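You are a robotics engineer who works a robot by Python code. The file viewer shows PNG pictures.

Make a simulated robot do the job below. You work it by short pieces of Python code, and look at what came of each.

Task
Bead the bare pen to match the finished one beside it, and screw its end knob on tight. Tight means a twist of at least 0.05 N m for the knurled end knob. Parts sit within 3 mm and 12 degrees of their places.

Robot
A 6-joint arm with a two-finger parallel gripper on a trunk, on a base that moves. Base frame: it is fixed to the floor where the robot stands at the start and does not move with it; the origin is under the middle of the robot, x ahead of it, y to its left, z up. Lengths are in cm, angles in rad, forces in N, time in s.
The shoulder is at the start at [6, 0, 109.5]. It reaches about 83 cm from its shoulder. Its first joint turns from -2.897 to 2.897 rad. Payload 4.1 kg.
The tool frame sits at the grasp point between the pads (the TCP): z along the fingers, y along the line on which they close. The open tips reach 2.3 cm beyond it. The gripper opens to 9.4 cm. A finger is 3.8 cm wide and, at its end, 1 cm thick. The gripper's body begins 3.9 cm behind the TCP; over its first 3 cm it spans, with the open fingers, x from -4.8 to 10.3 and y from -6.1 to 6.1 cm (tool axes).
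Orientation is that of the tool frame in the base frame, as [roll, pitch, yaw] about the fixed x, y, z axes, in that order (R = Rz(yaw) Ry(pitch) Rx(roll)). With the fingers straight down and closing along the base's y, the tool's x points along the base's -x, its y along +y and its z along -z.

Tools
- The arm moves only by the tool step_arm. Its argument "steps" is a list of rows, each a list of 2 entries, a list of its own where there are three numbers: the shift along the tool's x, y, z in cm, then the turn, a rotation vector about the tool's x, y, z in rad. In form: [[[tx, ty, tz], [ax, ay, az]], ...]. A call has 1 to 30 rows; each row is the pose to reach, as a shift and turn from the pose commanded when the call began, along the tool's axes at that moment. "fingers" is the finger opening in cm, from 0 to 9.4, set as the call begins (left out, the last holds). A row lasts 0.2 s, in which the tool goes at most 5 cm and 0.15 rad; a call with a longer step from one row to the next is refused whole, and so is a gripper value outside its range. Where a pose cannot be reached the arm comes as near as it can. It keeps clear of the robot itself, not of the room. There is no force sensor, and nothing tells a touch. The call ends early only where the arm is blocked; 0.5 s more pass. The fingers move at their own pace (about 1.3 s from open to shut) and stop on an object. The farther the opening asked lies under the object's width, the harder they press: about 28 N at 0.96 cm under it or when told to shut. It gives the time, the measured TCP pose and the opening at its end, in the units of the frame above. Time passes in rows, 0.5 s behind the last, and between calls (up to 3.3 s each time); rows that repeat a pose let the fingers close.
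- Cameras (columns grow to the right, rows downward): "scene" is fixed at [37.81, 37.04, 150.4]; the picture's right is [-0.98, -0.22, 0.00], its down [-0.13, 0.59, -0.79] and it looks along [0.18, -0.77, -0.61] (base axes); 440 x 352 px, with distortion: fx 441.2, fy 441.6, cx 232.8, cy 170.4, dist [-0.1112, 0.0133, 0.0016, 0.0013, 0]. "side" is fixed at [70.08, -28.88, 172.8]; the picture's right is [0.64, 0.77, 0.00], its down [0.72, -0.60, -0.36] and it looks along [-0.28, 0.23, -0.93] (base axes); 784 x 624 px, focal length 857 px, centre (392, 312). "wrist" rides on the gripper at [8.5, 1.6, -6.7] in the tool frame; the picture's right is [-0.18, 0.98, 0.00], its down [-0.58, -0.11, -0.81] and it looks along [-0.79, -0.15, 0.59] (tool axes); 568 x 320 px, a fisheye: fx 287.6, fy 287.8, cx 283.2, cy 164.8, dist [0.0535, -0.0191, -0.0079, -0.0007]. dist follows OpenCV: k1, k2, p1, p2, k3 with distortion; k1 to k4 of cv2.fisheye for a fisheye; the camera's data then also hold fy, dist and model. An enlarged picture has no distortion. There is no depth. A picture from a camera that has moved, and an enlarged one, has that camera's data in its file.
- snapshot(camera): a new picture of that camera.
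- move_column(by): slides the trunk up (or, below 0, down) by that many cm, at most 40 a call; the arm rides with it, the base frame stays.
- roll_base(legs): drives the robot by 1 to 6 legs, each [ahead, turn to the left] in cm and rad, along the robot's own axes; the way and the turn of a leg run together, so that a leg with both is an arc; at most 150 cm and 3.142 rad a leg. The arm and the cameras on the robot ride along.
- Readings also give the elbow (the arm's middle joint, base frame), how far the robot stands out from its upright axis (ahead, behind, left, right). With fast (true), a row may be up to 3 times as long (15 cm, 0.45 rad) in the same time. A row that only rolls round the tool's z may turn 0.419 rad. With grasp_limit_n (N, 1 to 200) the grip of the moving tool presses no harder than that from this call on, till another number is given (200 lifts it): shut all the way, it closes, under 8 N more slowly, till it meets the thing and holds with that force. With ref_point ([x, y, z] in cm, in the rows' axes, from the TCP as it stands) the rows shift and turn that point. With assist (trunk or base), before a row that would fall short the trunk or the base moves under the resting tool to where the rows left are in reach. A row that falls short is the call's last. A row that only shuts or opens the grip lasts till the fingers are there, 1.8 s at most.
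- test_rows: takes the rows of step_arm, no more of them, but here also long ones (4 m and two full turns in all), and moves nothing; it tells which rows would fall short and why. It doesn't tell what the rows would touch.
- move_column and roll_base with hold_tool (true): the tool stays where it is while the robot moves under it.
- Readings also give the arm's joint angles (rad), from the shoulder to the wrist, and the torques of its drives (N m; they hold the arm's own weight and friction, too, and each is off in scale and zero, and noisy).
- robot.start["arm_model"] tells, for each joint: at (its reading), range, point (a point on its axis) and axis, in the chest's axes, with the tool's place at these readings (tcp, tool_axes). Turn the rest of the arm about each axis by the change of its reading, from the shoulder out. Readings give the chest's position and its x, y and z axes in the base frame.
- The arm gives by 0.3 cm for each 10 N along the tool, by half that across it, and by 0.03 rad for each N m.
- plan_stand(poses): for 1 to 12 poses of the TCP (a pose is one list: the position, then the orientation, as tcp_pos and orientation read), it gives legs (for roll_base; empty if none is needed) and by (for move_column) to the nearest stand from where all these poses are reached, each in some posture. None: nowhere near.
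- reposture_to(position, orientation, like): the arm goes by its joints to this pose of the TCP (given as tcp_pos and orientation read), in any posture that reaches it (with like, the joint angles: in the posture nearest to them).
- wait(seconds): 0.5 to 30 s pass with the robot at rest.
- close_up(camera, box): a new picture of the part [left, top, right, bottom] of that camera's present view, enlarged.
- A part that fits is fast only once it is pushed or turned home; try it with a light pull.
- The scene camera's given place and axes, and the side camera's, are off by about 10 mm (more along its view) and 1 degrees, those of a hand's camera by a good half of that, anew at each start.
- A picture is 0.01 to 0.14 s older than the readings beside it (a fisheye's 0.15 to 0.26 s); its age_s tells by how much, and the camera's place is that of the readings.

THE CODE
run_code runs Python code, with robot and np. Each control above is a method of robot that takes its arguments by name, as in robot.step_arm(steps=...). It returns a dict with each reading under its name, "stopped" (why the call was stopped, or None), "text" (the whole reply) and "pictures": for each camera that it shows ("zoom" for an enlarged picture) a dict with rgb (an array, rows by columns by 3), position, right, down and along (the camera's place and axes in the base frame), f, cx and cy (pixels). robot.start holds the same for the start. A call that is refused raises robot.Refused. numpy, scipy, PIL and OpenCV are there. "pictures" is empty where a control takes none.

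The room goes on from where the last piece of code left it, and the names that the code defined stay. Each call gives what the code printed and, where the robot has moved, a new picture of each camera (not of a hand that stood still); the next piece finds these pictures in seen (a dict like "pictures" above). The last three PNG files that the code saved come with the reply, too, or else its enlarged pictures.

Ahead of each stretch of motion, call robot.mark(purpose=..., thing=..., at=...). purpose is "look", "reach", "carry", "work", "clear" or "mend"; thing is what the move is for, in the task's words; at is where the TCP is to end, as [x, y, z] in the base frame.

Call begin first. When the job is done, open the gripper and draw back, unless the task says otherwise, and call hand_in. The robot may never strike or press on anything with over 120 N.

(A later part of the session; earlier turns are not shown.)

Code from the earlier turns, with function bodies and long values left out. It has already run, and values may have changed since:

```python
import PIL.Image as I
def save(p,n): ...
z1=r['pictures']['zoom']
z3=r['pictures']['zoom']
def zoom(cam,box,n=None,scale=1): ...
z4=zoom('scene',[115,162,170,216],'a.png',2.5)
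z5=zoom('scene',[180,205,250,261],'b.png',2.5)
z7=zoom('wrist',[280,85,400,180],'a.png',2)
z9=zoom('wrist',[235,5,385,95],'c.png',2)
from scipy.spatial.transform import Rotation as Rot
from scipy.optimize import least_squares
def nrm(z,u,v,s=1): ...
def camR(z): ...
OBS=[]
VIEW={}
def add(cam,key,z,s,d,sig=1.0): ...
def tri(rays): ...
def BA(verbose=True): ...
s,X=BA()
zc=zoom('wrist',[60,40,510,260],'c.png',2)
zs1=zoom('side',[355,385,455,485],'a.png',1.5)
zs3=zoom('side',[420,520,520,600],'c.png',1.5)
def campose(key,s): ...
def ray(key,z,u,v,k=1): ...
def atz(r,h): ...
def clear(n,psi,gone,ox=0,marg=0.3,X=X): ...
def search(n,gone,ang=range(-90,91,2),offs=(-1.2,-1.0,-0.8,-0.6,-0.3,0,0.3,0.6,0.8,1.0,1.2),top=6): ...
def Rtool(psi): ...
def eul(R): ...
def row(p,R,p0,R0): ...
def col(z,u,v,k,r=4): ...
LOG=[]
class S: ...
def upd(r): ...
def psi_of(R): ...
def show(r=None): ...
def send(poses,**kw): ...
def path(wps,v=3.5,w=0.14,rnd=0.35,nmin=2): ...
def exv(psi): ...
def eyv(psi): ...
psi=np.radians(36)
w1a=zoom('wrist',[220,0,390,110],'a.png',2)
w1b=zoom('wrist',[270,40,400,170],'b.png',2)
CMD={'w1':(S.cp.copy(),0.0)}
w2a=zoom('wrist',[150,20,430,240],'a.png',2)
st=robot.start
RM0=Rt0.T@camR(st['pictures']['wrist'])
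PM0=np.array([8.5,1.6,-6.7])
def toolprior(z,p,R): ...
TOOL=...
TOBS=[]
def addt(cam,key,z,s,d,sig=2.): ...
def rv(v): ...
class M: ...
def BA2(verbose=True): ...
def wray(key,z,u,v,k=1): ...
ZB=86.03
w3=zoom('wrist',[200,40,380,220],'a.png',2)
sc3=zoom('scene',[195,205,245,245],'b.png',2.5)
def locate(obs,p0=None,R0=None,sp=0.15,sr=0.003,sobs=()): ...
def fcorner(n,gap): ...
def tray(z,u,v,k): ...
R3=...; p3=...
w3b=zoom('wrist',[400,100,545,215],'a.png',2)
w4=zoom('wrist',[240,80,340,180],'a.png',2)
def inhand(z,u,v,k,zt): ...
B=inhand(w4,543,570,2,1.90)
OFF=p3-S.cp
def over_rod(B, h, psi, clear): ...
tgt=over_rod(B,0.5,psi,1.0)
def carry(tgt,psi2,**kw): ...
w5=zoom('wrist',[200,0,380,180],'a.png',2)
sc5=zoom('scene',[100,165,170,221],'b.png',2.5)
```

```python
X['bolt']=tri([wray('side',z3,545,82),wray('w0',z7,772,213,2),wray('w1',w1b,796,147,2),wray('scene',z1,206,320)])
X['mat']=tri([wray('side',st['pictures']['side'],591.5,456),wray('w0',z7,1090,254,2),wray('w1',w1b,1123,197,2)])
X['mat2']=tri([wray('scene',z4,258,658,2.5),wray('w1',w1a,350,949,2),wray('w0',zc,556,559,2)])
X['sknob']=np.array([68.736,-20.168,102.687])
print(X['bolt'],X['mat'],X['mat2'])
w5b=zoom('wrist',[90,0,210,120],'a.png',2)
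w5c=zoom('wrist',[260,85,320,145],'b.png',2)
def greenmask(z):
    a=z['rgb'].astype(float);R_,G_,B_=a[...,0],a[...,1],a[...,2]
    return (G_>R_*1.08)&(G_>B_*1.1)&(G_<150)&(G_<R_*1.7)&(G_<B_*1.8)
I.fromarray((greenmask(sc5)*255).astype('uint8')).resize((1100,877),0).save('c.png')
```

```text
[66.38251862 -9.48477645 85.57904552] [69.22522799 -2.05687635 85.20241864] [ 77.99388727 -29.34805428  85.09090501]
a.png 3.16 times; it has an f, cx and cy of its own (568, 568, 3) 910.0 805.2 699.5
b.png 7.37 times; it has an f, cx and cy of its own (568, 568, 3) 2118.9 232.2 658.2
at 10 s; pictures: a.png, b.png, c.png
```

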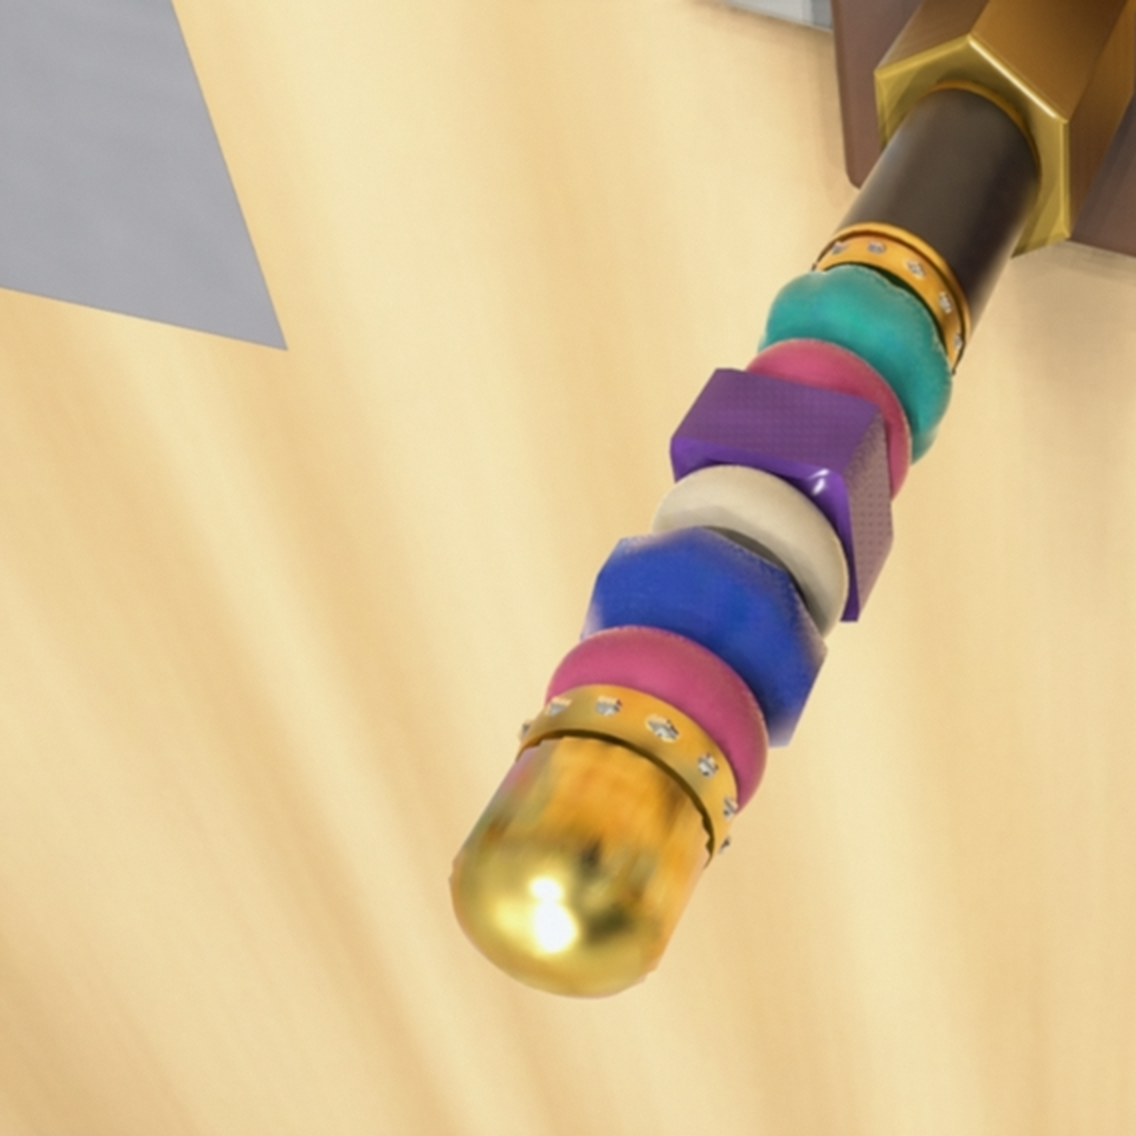

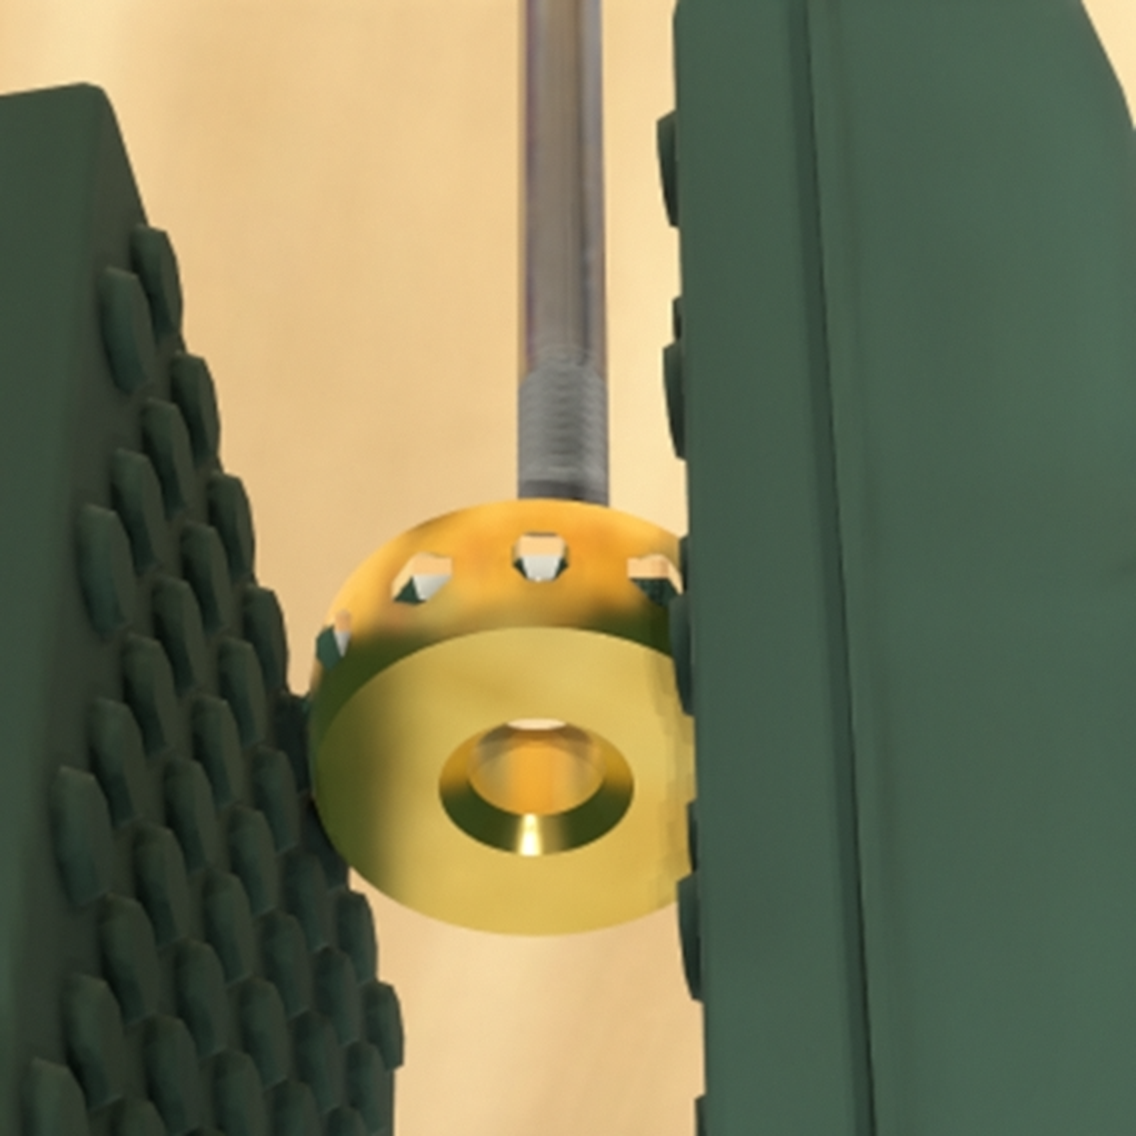

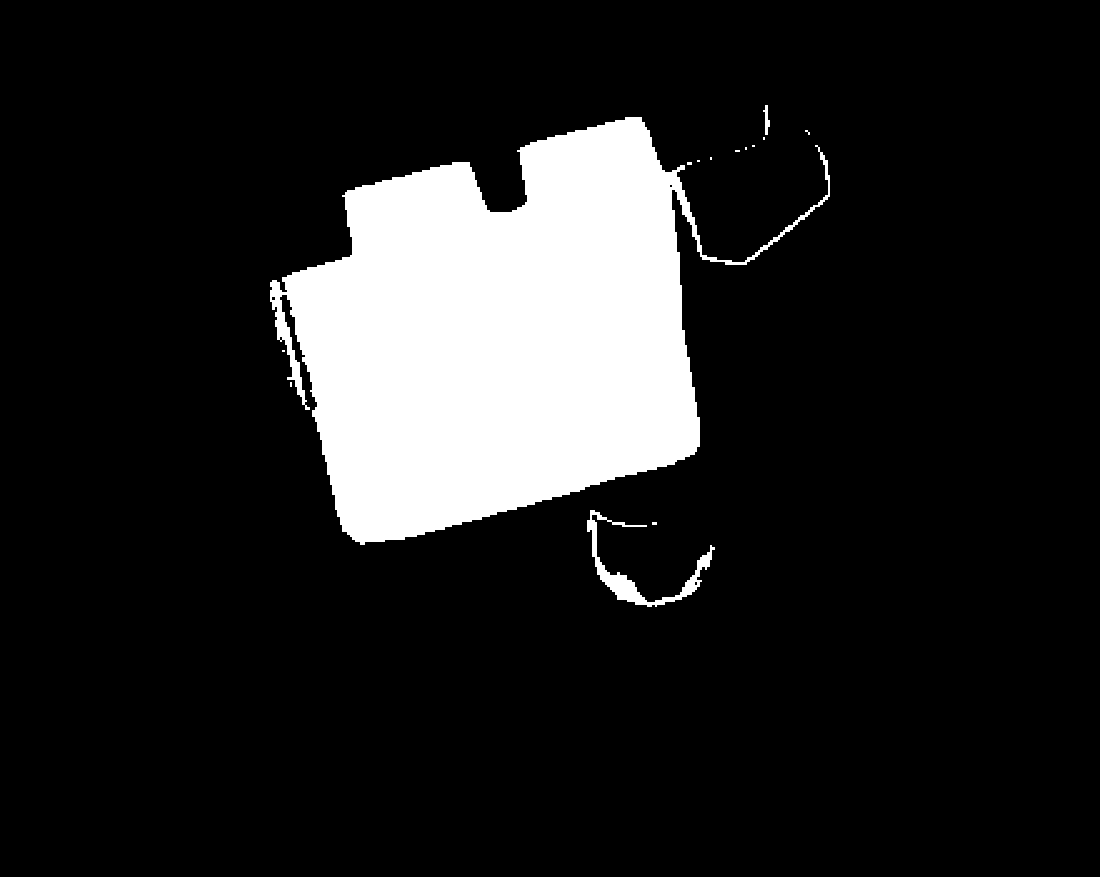

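```python
TOOL['w5']=dict(p=(toolprior(w5,S.p,S.R)['p']*2+S.cp+OFF)/3,R=S.R.copy(),gap=1.25);CMD['w5']=(S.cp.copy(),S.cpsi)
TOOL['w3']=dict(p=(toolprior(w3,LOG[-3]['tcp_pos'],R3)['p']*2+p3)/3,R=R3,gap=1.94);CMD['w3']=(p3-OFF,psi)
add('wrist','w3',w3,2,dict(R1=(507,389),R2=(1053,491),spA=(551,581),blue=(36,624)))
add('wrist','w3',w3b,2,dict(R3=(251,438),R4=(607,505),R5=(927,564),L4=(233,768),spB=(181,523),red=(632,440),pinkB=(310,663),white=(104,804),cube=(441,826),green=(850,684)))
addt('scene','w3',sc3,2.5,{'F-':(316,491)},1.5)
add('side','side',z3,1,dict(bolt=(545,82)));add('wrist','w0',z7,2,dict(bolt=(772,213),mat=(1090,254),sknob=(358,935)));add('wrist','w1',w1b,2,dict(bolt=(796,147),mat=(1123,197),sknob=(362,850)))
add('side','side',st['pictures']['side'],1,dict(mat=(591.5,456)),0.7)
add('scene','scene',z4,2.5,dict(mat2=(258,658),sknob=(441,116)));add('wrist','w1',w1a,2,dict(mat2=(350,949)));add('side','side',zs3,1.5,dict(sknob=(590,378)),2)
add('wrist','w5',w5,2,dict(rodbase=(555,251),bolt=(798,26),mat=(1051,370)));add('wrist','w5',w5b,2,dict(mat2=(288,350)));add('wrist','w5',w5b,2,dict(sknob=(566,882)),3)
def linedist(p,d,a,u): n=np.cross(d,u);return (a-p)@n/np.linalg.norm(n)
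EXTRA=[]
def rodline(key,z,u,v,k): EXTRA.append(lambda C,T,Y: linedist(C[key][0],C[key][1]@np.r_[nrm(z,u,v,k),1],Y['tip'],np.array([0,0,1.]))/0.006)
def fingmid(key,z,u,v,k,gap,sgn=1): EXTRA.append(lambda C,T,Y: linedist(C['scene'][0],C['scene'][1]@np.r_[nrm(z,u,v,k),1],T[key][0]+T[key][1]@[0,sgn*(gap/2+0.52),1.7],T[key][1][:,2])/0.02)
rodline('w5',w5c,563.5,440,2);rodline('scene',sc5,469,555,2.5);fingmid('w5',sc5,508.5,425,2.5,1.25)
import inspect
def BA2(verbose=True):
    names=sorted({o[2] for o in OBS}); keys=list(TOOL)
    def unpack(x):
        C={}
        for i,c in enumerate(['scene','side']):
            V=VIEW[c];C[c]=(V['p']+V['R']@x[6*i:6*i+3],V['R']@rv(x[6*i+3:6*i+6]))
        pm=PM0+x[12:15];Rm=RM0@rv(x[15:18]);f=x[18:21]
        T={}
        for i,k in enumerate(keys):
            d=x[21+6*i:27+6*i];T[k]=(TOOL[k]['p']+d[:3],rv(d[3:])@TOOL[k]['R']);C[k]=(T[k][0]+T[k][1]@pm,T[k][1]@Rm)
        return C,T,pm,Rm,f,dict(zip(names,x[21+6*len(keys):].reshape(-1,3)))
    def res(x):
        C,T,pm,Rm,f,Y=unpack(x);r=[]
        for c,k,n,xy,s in OBS:
            q=C[k][1].T@(Y[n]-C[k][0]); r+=list((q[:2]/q[2]-xy)/s)
        for c,k,n,xy,s in TOBS:
            t=np.array([(1.8+f[0])*(1 if n[0]=='N' else -1),(TOOL[k]['gap']/2+f[1])*(1 if n[1]=='+' else -1),2.3+f[2]])
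            cc=C[k if c=='wrist' else c];q=cc[1].T@(T[k][0]+T[k][1]@t-cc[0]); r+=list((q[:2]/q[2]-xy)/s)
        r+=[e(C,T,Y) for e in EXTRA]
        for i in range(2): r+=list(x[6*i:6*i+3]/[.6,.6,1.])+list(x[6*i+3:6*i+6]/.012)
        r+=list(x[12:15]/.4)+list(x[15:18]/.008)+list(f/[.15,.06,.04])
        for i,k in enumerate(keys): r+=list(x[21+6*i:24+6*i]/.07)+list(x[24+6*i:27+6*i]/.002)
        pz=[Y[n][2] for n in names if n[0] in 'LR']
        r+=list((np.array(pz)-np.mean(pz))/0.01)+list((Y['tip'][:2]-Y['rodbase'][:2])/0.02)+[(Y['mat'][2]-Y['mat2'][2])/0.03]
        return np.array(r)
    s=least_squares(res,np.r_[np.zeros(21+6*len(keys)),np.ravel([X[n] for n in names])])
    M.C,M.T,M.pm,M.Rm,M.f,Y=unpack(s.x);M.s=s;M.Y=Y
    if verbose:
        print('rms',np.sqrt(np.mean(s.fun**2)),'max',np.abs(s.fun).max());print(s.x[:18].reshape(3,6).round(3),M.f.round(3))
        print('big',[(OBS[i//2][1:3],round(s.fun[i],1)) for i in range(2*len(OBS)) if abs(s.fun[i])>1.2])
        print('tool res',s.fun[2*len(OBS):2*len(OBS)+2*len(TOBS)+len(EXTRA)].round(1))
        for k in keys: print(k,M.T[k][0].round(2),'prior',TOOL[k]['p'].round(2),'-cmd',(M.T[k][0]-CMD[k][0]).round(2) if k in CMD else None,'rot err',Rot.from_matrix(M.T[k][1]@Rtool(CMD[k][1] if k in CMD else 0).T).as_rotvec().round(4))
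        for n in names: print(n,Y[n].round(2),end='; ')
    return Y
Y=BA2()
p5,R5=M.T['w5'];zt=(M.T['w3'][1].T@(Y['spA']-M.T['w3'][0]))[2]
B=inhand(w5c,536,787,2,zt);print('\nB',B,'tip in tool',R5.T@(Y['tip']-p5))
print('hole bottom - tip',p5+R5@(B+[0,0,.5])-Y['tip'])
```

```text
rms 0.5176525314018472 max 2.3815527004656807
[[ 0.129  0.14  -0.168 -0.004 -0.003  0.013]
 [-0.28  -0.05  -0.136  0.001 -0.001 -0.005]
 [-0.29  -0.158  0.211  0.006 -0.005 -0.01 ]] [ 0.037  0.075 -0.002]
big [(('w0', 'bolt'), np.float64(1.4)), (('side', 'mat'), np.float64(2.0)), (('w5', 'bolt'), np.float64(-1.7)), (('w5', 'sknob'), np.float64(-1.5))]
tool res [-0.4  0.4  0.7  0.5  0.   0.4 -0.   0.5  0.8 -1.  -0.6 -0.2  0.3 -2.4
 -1.   1.8 -0.3  1.3  0.3 -0.7 -0.8 -1.1 -0.1 -0.4 -1.2]
w0 [ 34.91 -20.26 125.65] prior [ 34.95 -20.28 125.57] -cmd None rot err [-0.0014 -0.0016  0.0003]
w1 [ 44.87 -20.22 125.61] prior [ 44.75 -20.25 125.68] -cmd [ 0.13  0.03 -0.07] rot err [-0.0014 -0.0022  0.0008]
w2 [ 54.91 -24.46  91.84] prior [ 54.91 -24.51  91.91] -cmd [0.13 0.11 0.09] rot err [ 0.0022 -0.0024 -0.0001]
w5 [ 66.74 -13.45 105.59] prior [ 66.82 -13.29 105.55] -cmd [-0.05 -0.05  0.06] rot err [-0.0015  0.0038  0.0009]
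w3 [ 54.95 -24.8   88.31] prior [ 54.94 -24.87  88.3 ] -cmd [0.1  0.07 0.04] rot err [ 0.0015 -0.0001 -0.0011]
L0 [ 59.54 -28.19  86.31]; L1 [ 58.72 -24.49  86.31]; L2 [ 57.87 -20.77  86.31]; L3 [ 57.05 -17.07  86.31]; L4 [ 56.2  -13.39  86.31]; L5 [55.38 -9.68 86.31]; R0 [ 54.67 -29.28  86.31]; R1 [ 53.85 -25.58  86.31]; R2 [ 53.01 -21.86  86.31]; R3 [ 52.17 -18.16  86.31]; R4 [ 51.33 -14.46  86.31]; R5 [ 50.49 -10.77  86.31]; blue [ 56.27 -27.89  87.29]; bolt [66.4  -9.35 85.54]; cube [ 55.07 -11.81  87.24]; green [ 51.39 -11.38  87.36]; mat [69.28 -1.9  84.98]; mat2 [ 77.98 -29.13  84.98]; pinkA [ 59.76 -26.47  86.74]; pinkB [ 53.93 -15.26  86.73]; red [ 50.55 -15.85  86.75]; rodbase [ 67.2  -13.05  94.2 ]; sknob [ 68.74 -20.05 102.65]; spA [ 55.21 -24.59  86.42]; spB [ 53.15 -17.92  86.44]; teal [ 55.65 -20.83  87.31]; tip [ 67.18 -13.06 102.26]; white [ 57.04 -14.75  86.71]; 
B [-0.39822831 -0.0059947   1.88965945] tip in tool [-0.5983355   0.04912662  3.32587306]
hole bottom - tip [-0.12581681 -0.16091239  0.9369389 ]
at 10 s; pictures: none, as the robot has not moved
```

```python
from scipy.ndimage import map_coordinates
kn=tri([wray('scene',z5,366,699,2.5),wray('side',zs1,485,645,1.5),wray('w0',z9,625,690,2),wray('w1',w1a,619,307,2),wray('w2',w2a,871,620,2)])
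X.update(Y);X['knob']=kn;ZB=X['spA'][2]-0.5;print('ZB',ZB,'knob',kn)
def qz(cam,box): return robot.close_up(camera=cam,box=box)['pictures']['zoom']
def projc(C,z,P): q=C[1].T@(np.asarray(P)-C[0]);return np.array([q[0]/q[2]*z['f']+z['cx'],q[1]/q[2]*z['f']+z['cy']])
def prof(z,a,b,n=None):
    n=n or int(np.linalg.norm(b-a)*4);t=np.linspace(0,1,n);P=a+np.outer(t,b-a)
    return P,np.stack([map_coordinates(z['rgb'][...,c].astype(float),[P[:,1]-.5,P[:,0]-.5],order=1,mode='nearest') for c in range(3)],1)
def rodpix(z,c,half):
    P,v=prof(z,c-[half,0],c+[half,0]);g=np.gradient(np.convolve(v[:,0],np.ones(5)/5,'same'));g[:4]=0;g[-4:]=0
    i=np.argmin(g);j=np.argmax(g)
    f=lambda k:(np.abs(g[max(k-6,0):k+7])**2@P[max(k-6,0):k+7,0])/(np.abs(g[max(k-6,0):k+7])**2).sum()
    return np.array([(f(i)+f(j))/2,c[1]]),f(j)-f(i)
def finger_x(z,p,R,gap):
    """the near finger's two silhouette edges in the scene picture -> its centre line"""
    C=M.C['scene'];out=[];sg=np.sign((C[0]-p)@R[:,1])
    for zt in (1.5,1.7,1.9):
        e=[]
        for sx in (-1,1):
            a=projc(C,z,p+R@[sx*1.3,sg*(gap/2+.52),zt]);b=projc(C,z,p+R@[sx*2.7,sg*(gap/2+.52),zt])
            P,v=prof(z,a,b);d=np.linalg.norm(v-v[:8].mean(0),axis=1);k=np.argmax(d>45);hi=d[k:k+14].max();k=np.argmax(d>hi/2);e.append(P[k])
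        out.append(e)
    return np.array(out),sg
def rod_in_tool(p,R,gap,zw,zs,zlist=(1.0,1.5,2.0),verbose=True):
    """lateral place of the tool from the rod's line in the wrist picture and the finger's edges in the scene picture"""
    Cw=(p+R@M.pm,R@M.Rm);C=M.C['scene'];U=np.array([0,0,1.])
    rp=[rodpix(zw,projc(Cw,zw,X['tip']-[0,0,h]),zw['f']/13*0.33) for h in zlist]
    E,sg=finger_x(zs,p,R,gap);mid=E.mean(1)
    def res(x):
        q=p+[x[0],x[1],0]
        r=[linedist(q+R@M.pm,R@M.Rm@np.r_[nrm(zw,*u),1],X['tip'],U) for u,w in rp]
        r+=[linedist(C[0],C[1]@np.r_[nrm(zs,*m),1],q+R@[0,sg*(gap/2+.52),1.7],R[:,2]) for m in mid]
        return r
    s=least_squares(res,[0,0]);q=p+[s.x[0],s.x[1],0]
    if verbose: print('rod widths px',[round(w,1) for u,w in rp],'finger px',np.linalg.norm(E[:,0]-E[:,1],axis=1).round(1),'res',s.fun.round(3),'tool-cmd',(q-S.cp).round(3))
    return q,rp,E
q,rp,E=rod_in_tool(M.T['w5'][0],Rtool(psi),1.25,w5c,sc5,zlist=(0.8,1.2,1.6));print('rod in tool',Rtool(psi).T@(X['tip']-q),E*2.5)
err=X['tip']-(q+Rtool(psi)@B);err[2]=0;print('err',err)
g=S.cp+err+[0,0,-0.65]
r=send([(S.cp+err*.7+[0,0,-0.25],psi),(g,psi)]);show()
WB=[255,65,325,145];SB=[105,170,165,218]
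w6=zoom('wrist',WB,'a.png',1.5);sc6=zoom('scene',SB,'b.png',1.5)
q,rp,E=rod_in_tool(q+err+[0,0,-.65],Rtool(psi),1.25,w6,sc6,zlist=(1.2,1.6,2.0));print('rod in tool',Rtool(psi).T@(X['tip']-q),'bead',B)
```

```text
ZB 85.92295168776077 knob [ 56.38471241 -17.59438802  86.8790229 ]
rod widths px [np.float64(44.1), np.float64(43.7), np.float64(-27.2)] finger px [153.3 153.  152.7] res [-0.076 -0.076  0.152  0.002  0.001  0.001] tool-cmd [ 0.008 -0.1    0.057]
rod in tool [-0.56684753  0.12912082  3.3281511 ] [[[320.77948432 465.56422441]
  [690.74577647 365.08420415]]

 [[324.01316801 480.01217805]
  [692.98565488 379.54279617]]

 [[327.23578567 494.41069479]
  [695.53323178 393.86713515]]]
err [0.0569969  0.20842265 0.        ]
t 11.1 tcp [66.88, -13.19, 104.91] ori [3.14, 0.002, -2.513] gap 1.25 stop None 
  cmd [ 66.84 -13.19 104.88] 36.0 q [0.253, 0.595, 0.0, 1.405, 0.003, 1.141, -0.883] tau [0.2, -17.3, -0.18, -6.78, -0.05, 0.04, -0.06]
a.png 6.75 times; it has an f, cx and cy of its own (568, 568, 3) 1941.0 235.7 701.3
b.png 7.18 times; it has an f, cx and cy of its own (351, 440, 3) 3168.6 928.5 4.5
rod widths px [np.float64(38.0), np.float64(38.1), np.float64(38.1)] finger px [178.1 177.9 178.2] res [ 0.003 -0.001 -0.002 -0.002 -0.001  0.003] tool-cmd [-0.001  0.115  0.057]
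rod in tool [-0.27867015 -0.18556911  2.6781511 ] bead [-0.39822831 -0.0059947   1.88965945]
at 11 s; pictures: scene, wrist, side, a.png, b.png
```

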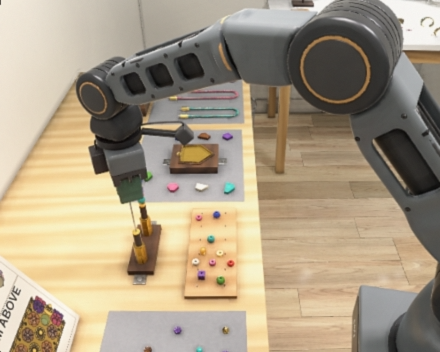

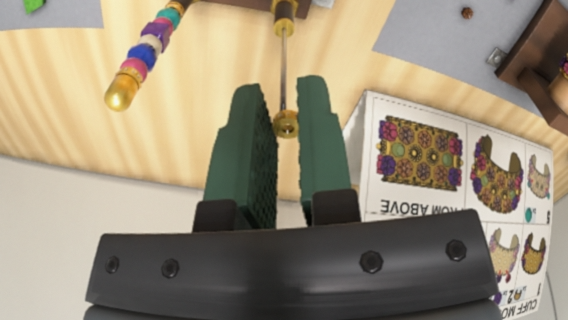

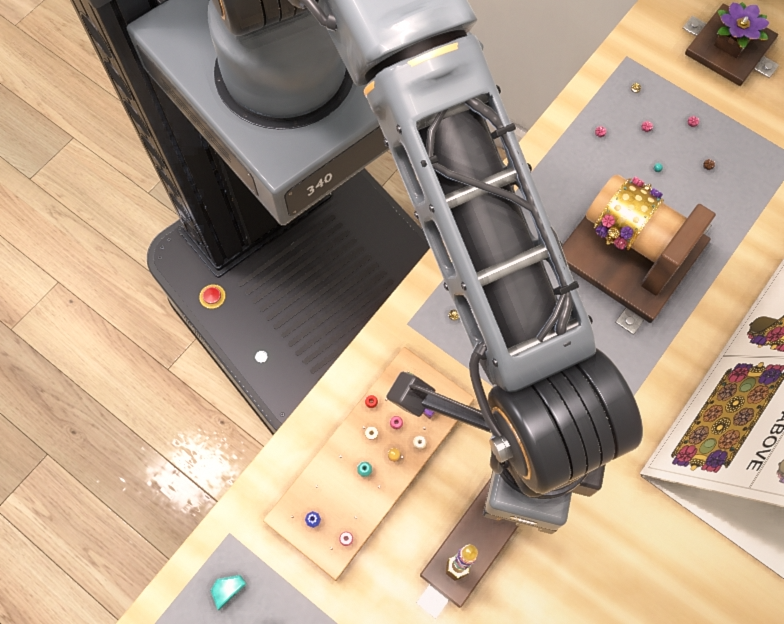

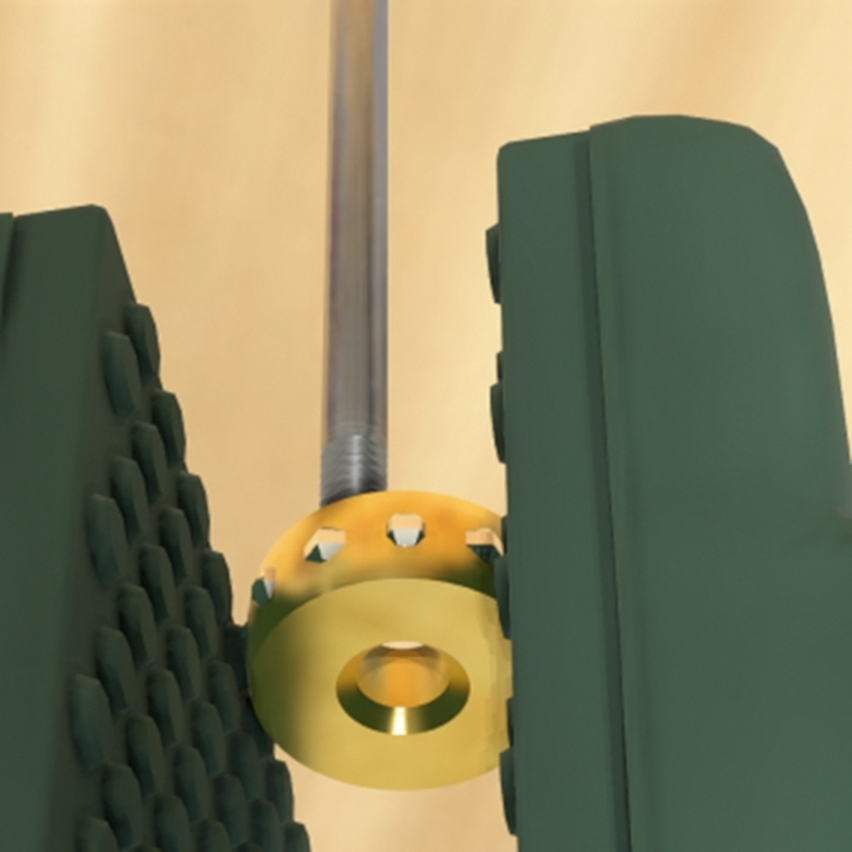

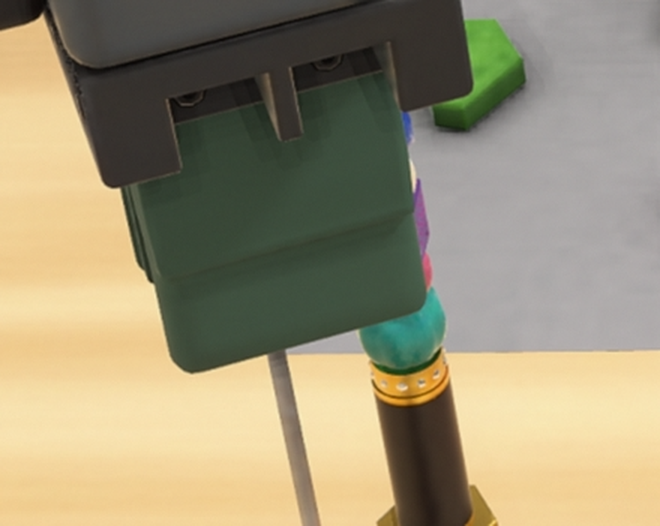

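```python
q0=q.copy()
w6b=qz('wrist',WB);sc6b=qz('scene',SB)
print(w6.get('age_s'),w6b.get('age_s'),sc6b.get('age_s'),w6['position'],w6b['position'])
q,rp,E=rod_in_tool(q0,Rtool(psi),1.25,w6b,sc6b,zlist=(1.2,1.6,2.0));print('rod in tool',Rtool(psi).T@(X['tip']-q),'bead',B)
# the same for the earlier hover: first and later pictures
for zz,zl in((w5,(1.2,2,3)),(w5c,(0.7,0.9,1.1))):
    rod_in_tool(M.T['w5'][0],Rtool(psi),1.25,zz,sc5,zlist=zl)
for l in LOG: print(l['t'],l['tcp_pos'],l['joint angles'],l['chest position'],l['trunk travel left (down, up)'],l['robot x, y, heading'])
w6c=zoom('wrist',[200,0,380,180],'a.png',1.5)
```

```text
0.221 0.221 0.087 [ 58.93 -16.91 111.54] [ 58.93 -16.91 111.54]
rod widths px [np.float64(42.9), np.float64(38.9), np.float64(37.9)] finger px [177.9 178.4 177.5] res [-0.007  0.003  0.004 -0.004  0.004  0.   ] tool-cmd [-0.007  0.12   0.057]
rod in tool [-0.28086237 -0.19274723  2.6781511 ] bead [-0.39822831 -0.0059947   1.88965945]
rod widths px [np.float64(15.8), np.float64(15.6), np.float64(15.1)] finger px [153.3 153.  152.7] res [-0.     0.001 -0.001  0.001 -0.001 -0.001] tool-cmd [-0.086 -0.246  0.707]
rod widths px [np.float64(44.4), np.float64(43.9), np.float64(43.8)] finger px [153.3 153.  152.7] res [-0.    -0.     0.     0.001 -0.001 -0.001] tool-cmd [-0.088 -0.243  0.707]
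1.5 [44.72, -20.18, 125.7] [0.611, -0.068, 0.0, 1.674, 0.0, 1.538, -0.611] [9.79, -0.04, 109.55] [-52.5, 6.5] [10.01, 0.06, 0.002]
4.6 [54.93, -24.54, 91.94] [0.564, 0.627, 0.0, 1.799, 0.007, 0.716, -1.197] [9.8, -0.05, 109.55] [-52.5, 6.5] [10.0, 0.06, 0.002]
6.2 [54.91, -24.84, 88.25] [0.569, 0.712, 0.0, 1.785, 0.007, 0.646, -1.203] [9.8, -0.04, 109.56] [-52.5, 6.5] [10.0, 0.06, 0.002]
7.3 [54.91, -24.85, 88.25] [0.569, 0.712, 0.0, 1.785, 0.005, 0.644, -1.201] [9.81, -0.05, 109.55] [-52.5, 6.5] [10.0, 0.06, 0.002]
10.2 [66.83, -13.19, 105.46] [0.257, 0.586, 0.0, 1.398, 0.002, 1.155, -0.887] [9.81, -0.04, 109.55] [-52.5, 6.5] [10.0, 0.06, 0.002]
11.1 [66.88, -13.19, 104.91] [0.253, 0.595, 0.0, 1.405, 0.003, 1.141, -0.883] [9.81, -0.04, 109.55] [-52.5, 6.5] [10.0, 0.06, 0.002]
a.png 2.76 times; it has an f, cx and cy of its own (568, 568, 3) 793.6 260.7 523.3
at 11 s; pictures: a.png
```

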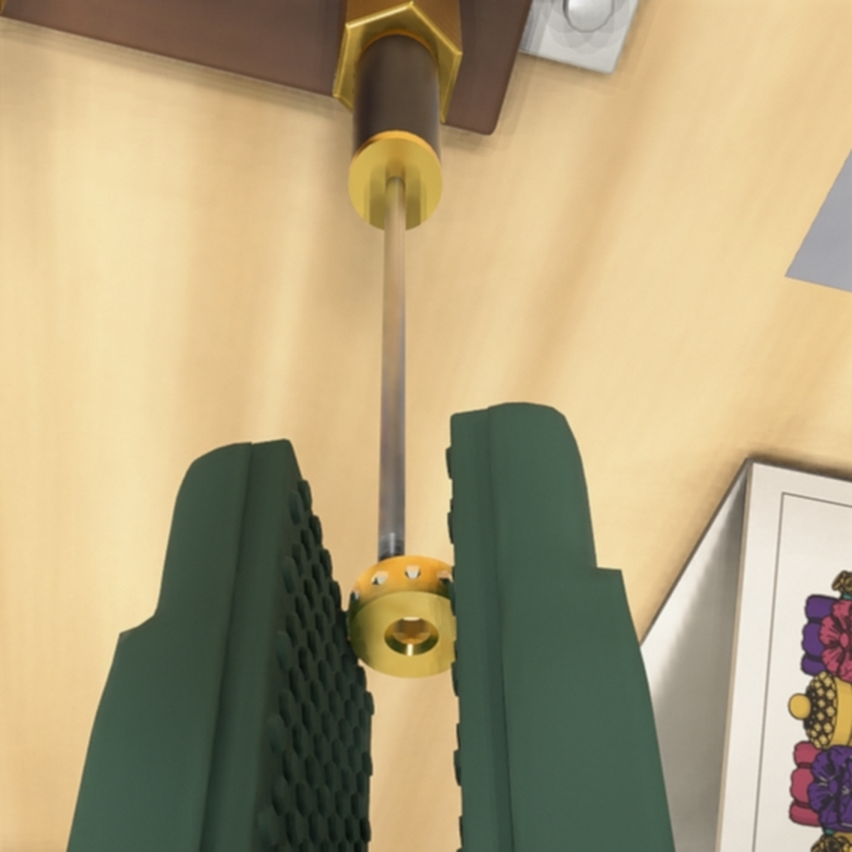

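```python
err=X['tip']-(q+Rtool(psi)@B);err[2]=0;print('err',err)
a=S.cp.copy()
r=send([(a+err*.85,psi),(a+err+[0,0,-.03],psi),(a+err+[0,0,-.05],psi)]);show()
w7=zoom('wrist',WB,'a.png',1.2);sc7=qz('scene',SB)
q,rp,E=rod_in_tool(q+err+[0,0,-.05],Rtool(psi),1.25,w7,sc7,zlist=(1.2,1.6,2.0));print('rod in tool',Rtool(psi).T@(X['tip']-q),'bead',B)
w7a=zoom('wrist',[200,0,380,180],'b.png',2);w7b=zoom('wrist',[70,0,210,120],'c.png',1.5)
```

```text
err [ 0.01481934 -0.22007193  0.        ]
t 11.8 tcp [66.88, -13.27, 104.85] ori [3.14, 0.003, -2.513] gap 1.25 stop None 
  cmd [ 66.86 -13.41 104.83] 36.0 q [0.257, 0.599, 0.0, 1.4, 0.003, 1.143, -0.887] tau [0.58, -16.42, -0.22, -7.2, -0.07, 0.12, -0.06]
a.png 6.75 times; it has an f, cx and cy of its own (568, 568, 3) 1941.0 235.7 701.3
rod widths px [np.float64(39.2), np.float64(38.7), np.float64(37.8)] finger px [177.5 178.1 176.9] res [-0.     0.     0.    -0.004  0.006 -0.001] tool-cmd [0.041 0.113 0.057]
rod in tool [-0.3643736  0.0277735  2.6281511] bead [-0.39822831 -0.0059947   1.88965945]
b.png 2.76 times; it has an f, cx and cy of its own (568, 568, 3) 793.6 260.7 523.3
c.png 2.59 times; it has an f, cx and cy of its own (568, 568, 3) 744.8 762.1 637.5
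at 12 s; pictures: scene, wrist, side, a.png, b.png, c.png
```

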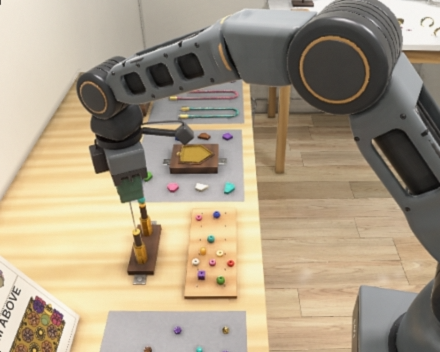

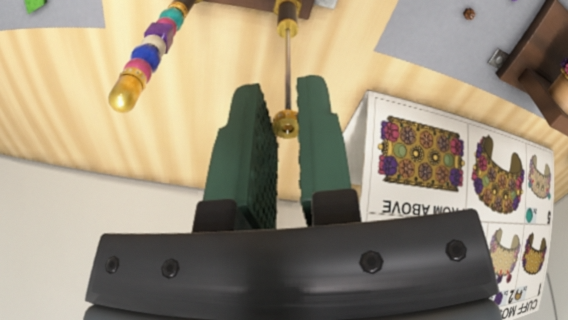

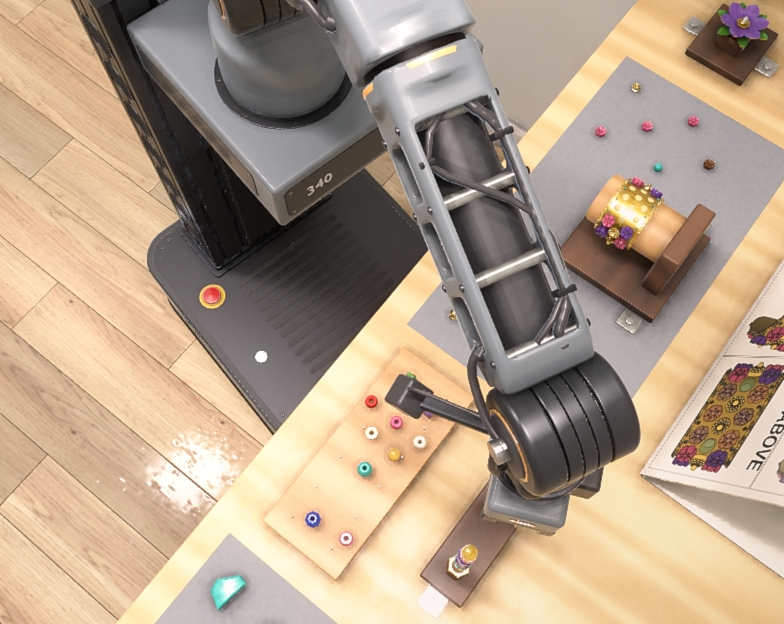

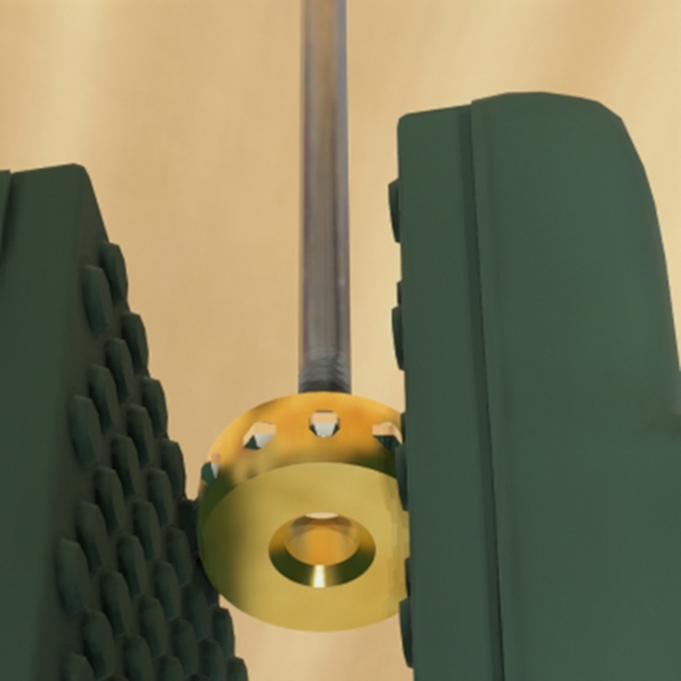

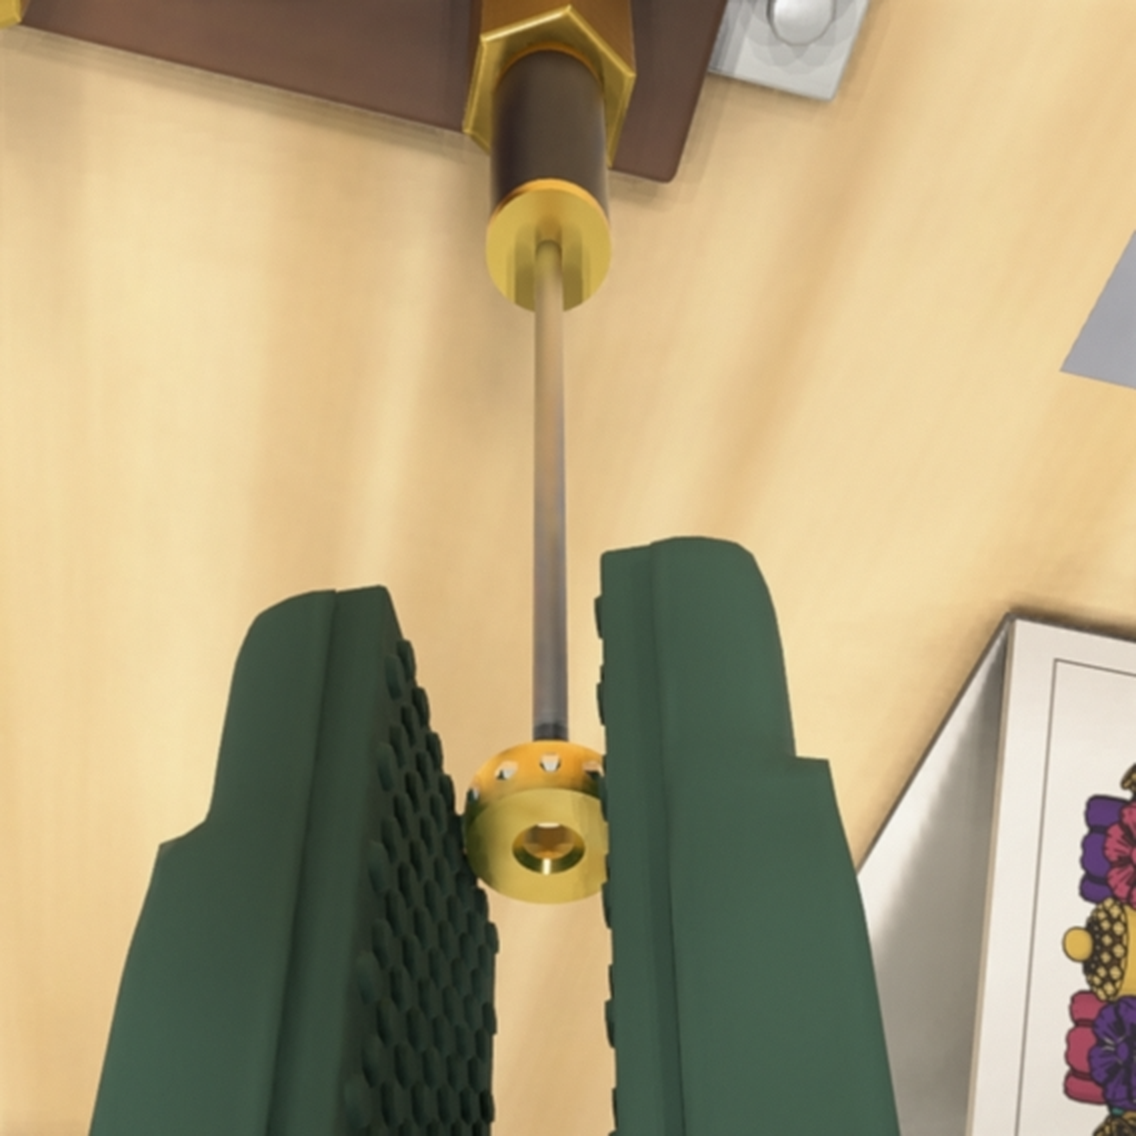

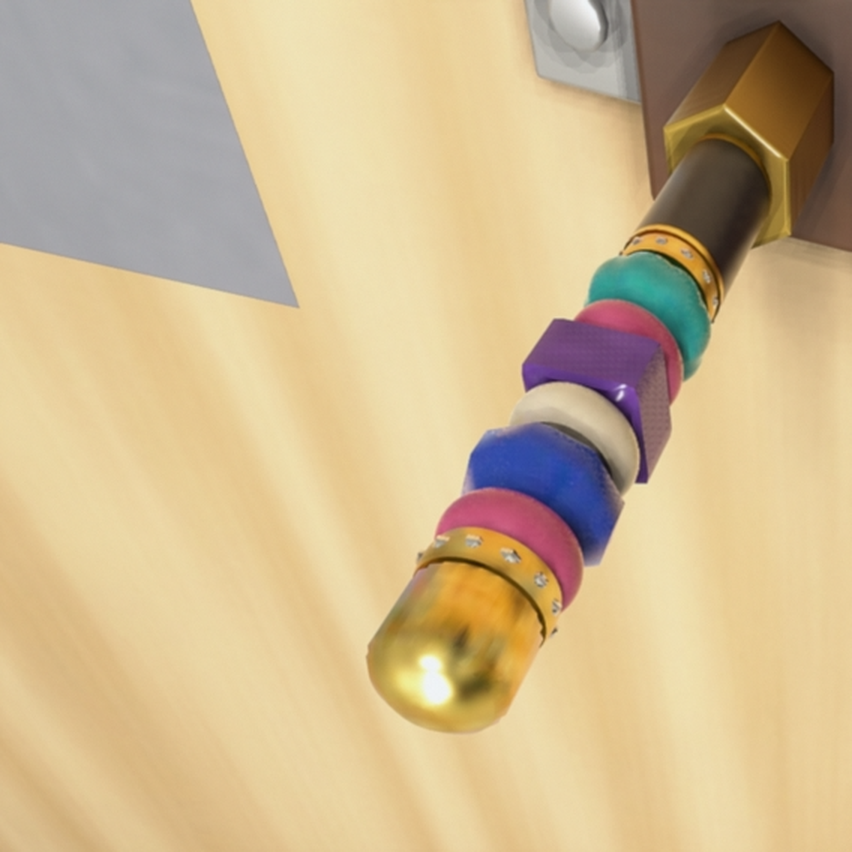

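```python
TOOL['w7']=dict(p=(toolprior(w7,S.p,S.R)['p']*2+q)/3,R=Rtool(psi),gap=1.25);CMD['w7']=(S.cp.copy(),S.cpsi)
add('wrist','w7',w7a,2,dict(rodbase=(549,249),bolt=(801,17),mat=(1061,371)));add('wrist','w7',w7b,1.5,dict(mat2=(299,307)));add('wrist','w7',w7b,1.5,dict(sknob=(452,649)),3)
EXTRA[:]=[EXTRA[0],EXTRA[1]]
rodline('w7',w7,*rp[0][0],1);fingmid('w7',sc7,*E.mean(1)[1],1,1.25)
err=X['tip']-(q+Rtool(psi)@B);err[2]=0
a=S.cp+err*0.8
r=send([(a-[0,0,d],psi) for d in (.1,.25,.45,.7,1.0,1.25,1.35)]);show()
w8=zoom('wrist',[250,80,330,160],'a.png',1.4)
```

```text
t 13.6 tcp [66.87, -13.26, 103.52] ori [3.14, 0.003, -2.513] gap 1.25 stop None 
  cmd [ 66.82 -13.41 103.48] 36.0 q [0.258, 0.613, 0.0, 1.419, 0.003, 1.11, -0.888] tau [0.57, -16.7, 0.08, -6.87, -0.05, 0.07, -0.04]
a.png 6.86 times; it has an f, cx and cy of its own (568, 568, 3) 1974.2 235.3 600.5
at 14 s; pictures: scene, wrist, side, a.png
```

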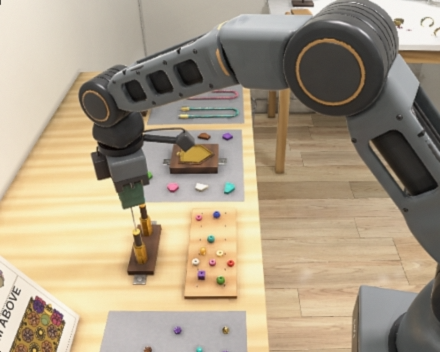

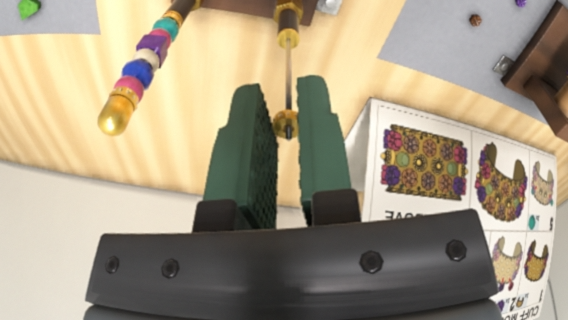

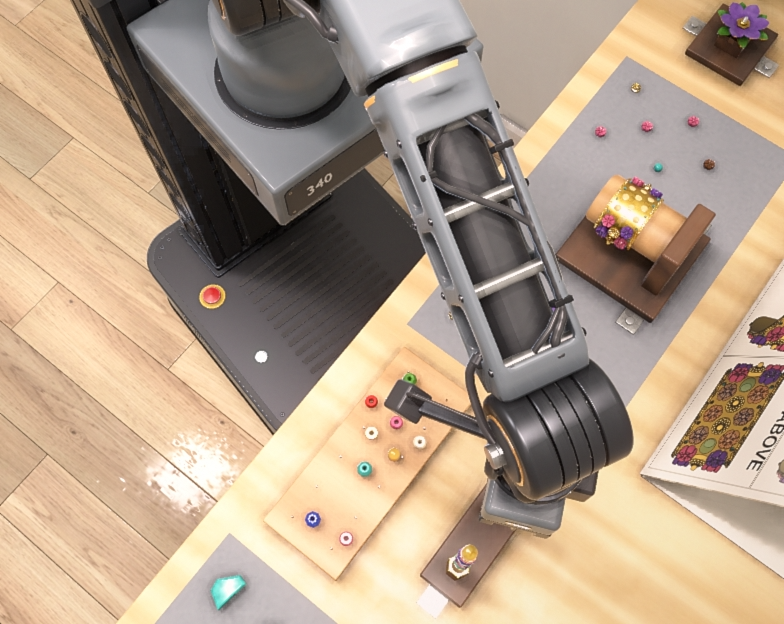

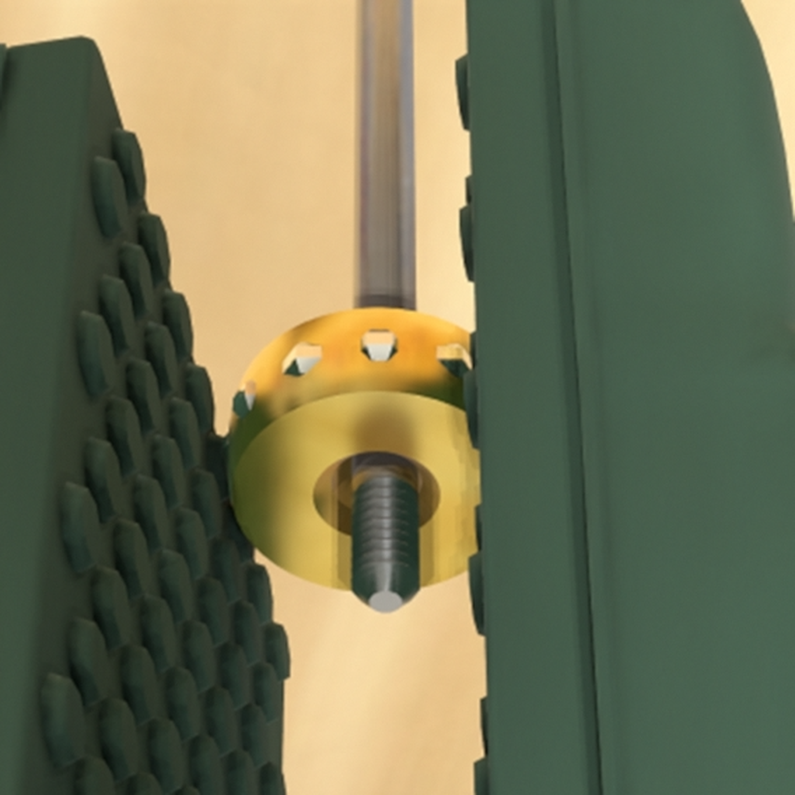

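```python
TOOL['w8']=dict(p=M.T['w5'][0]*0+S.cp+[0.04,0.11,0.05],R=Rtool(psi),gap=1.25);CMD['w8']=(S.cp.copy(),S.cpsi)
w8a=qz('wrist',[200,0,380,180]);w8b=qz('wrist',[70,0,210,140])
Y=BA2();X.update(Y)
X['knob']=tri([wray('scene',z5,366,699,2.5),wray('side',zs1,485,645,1.5),wray('w0',z9,625,690,2),wray('w1',w1a,619,307,2),wray('w2',w2a,871,620,2)])
ZB=X['spA'][2]-0.5
print('\nZB',ZB,X['knob'])
print('tip in tool at w8, x from hole',inhand(w8,385,601,1.4,1.25),inhand(w8,385,601,1.4,1.30),inhand(w8,385,601,1.4,1.35))
del TOOL['w8']
def hand_clear(poses,gap,skip_rod=False):
    """least distance of the two pens from the fingers and the body along the rows"""
    best=(99,None);P=[(S.cp,S.cpsi)]+list(poses)
    boxes=[((-1.9,gap/2,-3.9),(1.9,gap/2+1.5,2.3)),((-1.9,-gap/2-1.5,-3.9),(1.9,-gap/2,2.3)),((-4.8,-6.1,-20),(10.3,6.1,-3.9))]
    for i in range(len(P)-1):
        for t in (.25,.5,.75,1):
            p=P[i][0]*(1-t)+P[i+1][0]*t+OFF;R=Rtool(P[i][1]*(1-t)+P[i+1][1]*t)
            for nm,c,top,rad in (('rod',X['tip'],X['tip'][2],.13),('stack',X['tip'],STACK,.85),('sample',X['sknob'],103.3,.85)):
                if skip_rod and nm!='sample': continue
                pts=(np.c_[np.tile(c[:2],(30,1)),np.linspace(86,top,30)]-p)@R
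                for lo,hi in boxes:
                    e=np.maximum(np.maximum(np.array(lo)-pts,pts-np.array(hi)),0)
                    d=np.hypot(np.maximum(np.hypot(e[:,0],e[:,1])-rad,0),e[:,2]).min()
                    if d<best[0]: best=(round(d,2),nm,i)
    return best
STACK=X['rodbase'][2]+0.5
```

```text
rms 0.5211802056394652 max 2.8497354700892417
[[-0.085  0.297 -0.195 -0.002 -0.001  0.013]
 [-0.309  0.079 -0.194  0.002 -0.    -0.003]
 [-0.315 -0.171  0.241  0.006 -0.004 -0.009]] [ 0.037  0.069 -0.003]
big [(('side', 'bolt'), np.float64(1.3)), (('w0', 'bolt'), np.float64(1.5)), (('side', 'mat'), np.float64(1.8)), (('w7', 'sknob'), np.float64(1.9))]
tool res [-0.3  0.2  0.6  0.2  0.1  0.5  0.7  0.1  0.4 -1.  -0.1 -0.5  0.2 -2.3
 -0.8  1.8 -0.7  1.4  0.4 -0.9 -0.4 -1.3  0.  -0.1 -0.   0.5]
w0 [ 34.92 -20.26 125.63] prior [ 34.95 -20.28 125.57] -cmd None rot err [-0.0015 -0.0008  0.    ]
w1 [ 44.86 -20.22 125.6 ] prior [ 44.75 -20.25 125.68] -cmd [ 0.12  0.03 -0.08] rot err [-0.0015 -0.0019  0.0003]
w2 [ 54.9  -24.46  91.81] prior [ 54.91 -24.51  91.91] -cmd [0.13 0.11 0.06] rot err [ 0.0024 -0.002  -0.0002]
w5 [ 66.68 -13.49 105.63] prior [ 66.82 -13.29 105.55] -cmd [-0.11 -0.09  0.09] rot err [-0.0013  0.0021  0.0001]
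w3 [ 54.94 -24.79  88.28] prior [ 54.94 -24.87  88.3 ] -cmd [0.1  0.08 0.01] rot err [ 0.0014 -0.     -0.001 ]
w7 [ 66.96 -13.29 104.9 ] prior [ 66.89 -13.33 104.84] -cmd [0.11 0.12 0.07] rot err [0.0007 0.0005 0.0021]
w8 [ 66.86 -13.3  103.53] prior [ 66.86 -13.3  103.53] -cmd [0.04 0.11 0.05] rot err [0. 0. 0.]
L0 [ 59.54 -28.19  86.26]; L1 [ 58.72 -24.48  86.26]; L2 [ 57.89 -20.76  86.26]; L3 [ 57.06 -17.05  86.26]; L4 [ 56.22 -13.37  86.26]; L5 [55.4  -9.66 86.26]; R0 [ 54.68 -29.26  86.26]; R1 [ 53.85 -25.56  86.27]; R2 [ 53.02 -21.85  86.27]; R3 [ 52.18 -18.14  86.26]; R4 [ 51.35 -14.44  86.27]; R5 [ 50.51 -10.74  86.27]; blue [ 56.27 -27.88  87.24]; bolt [66.44 -9.33 85.47]; cube [ 55.09 -11.79  87.19]; green [ 51.41 -11.35  87.31]; mat [69.31 -1.87 84.93]; mat2 [ 78.   -29.18  84.92]; pinkA [ 59.76 -26.46  86.69]; pinkB [ 53.95 -15.24  86.67]; red [ 50.56 -15.83  86.7 ]; rodbase [ 67.24 -13.05  94.1 ]; sknob [ 68.78 -20.07 102.56]; spA [ 55.21 -24.58  86.38]; spB [ 53.17 -17.9   86.38]; teal [ 55.66 -20.81  87.26]; tip [ 67.23 -13.06 102.18]; white [ 57.06 -14.74  86.66]; 
ZB 85.87877640988674 [ 56.40015408 -17.57906065  86.82632289]
tip in tool at w8, x from hole [-0.36729813  0.03349972  1.25      ] [-0.42277077  0.02445132  1.3       ] [-0.47824342  0.01540293  1.35      ]
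at 14 s; pictures: 068_zoom.png, 069_zoom.png
```

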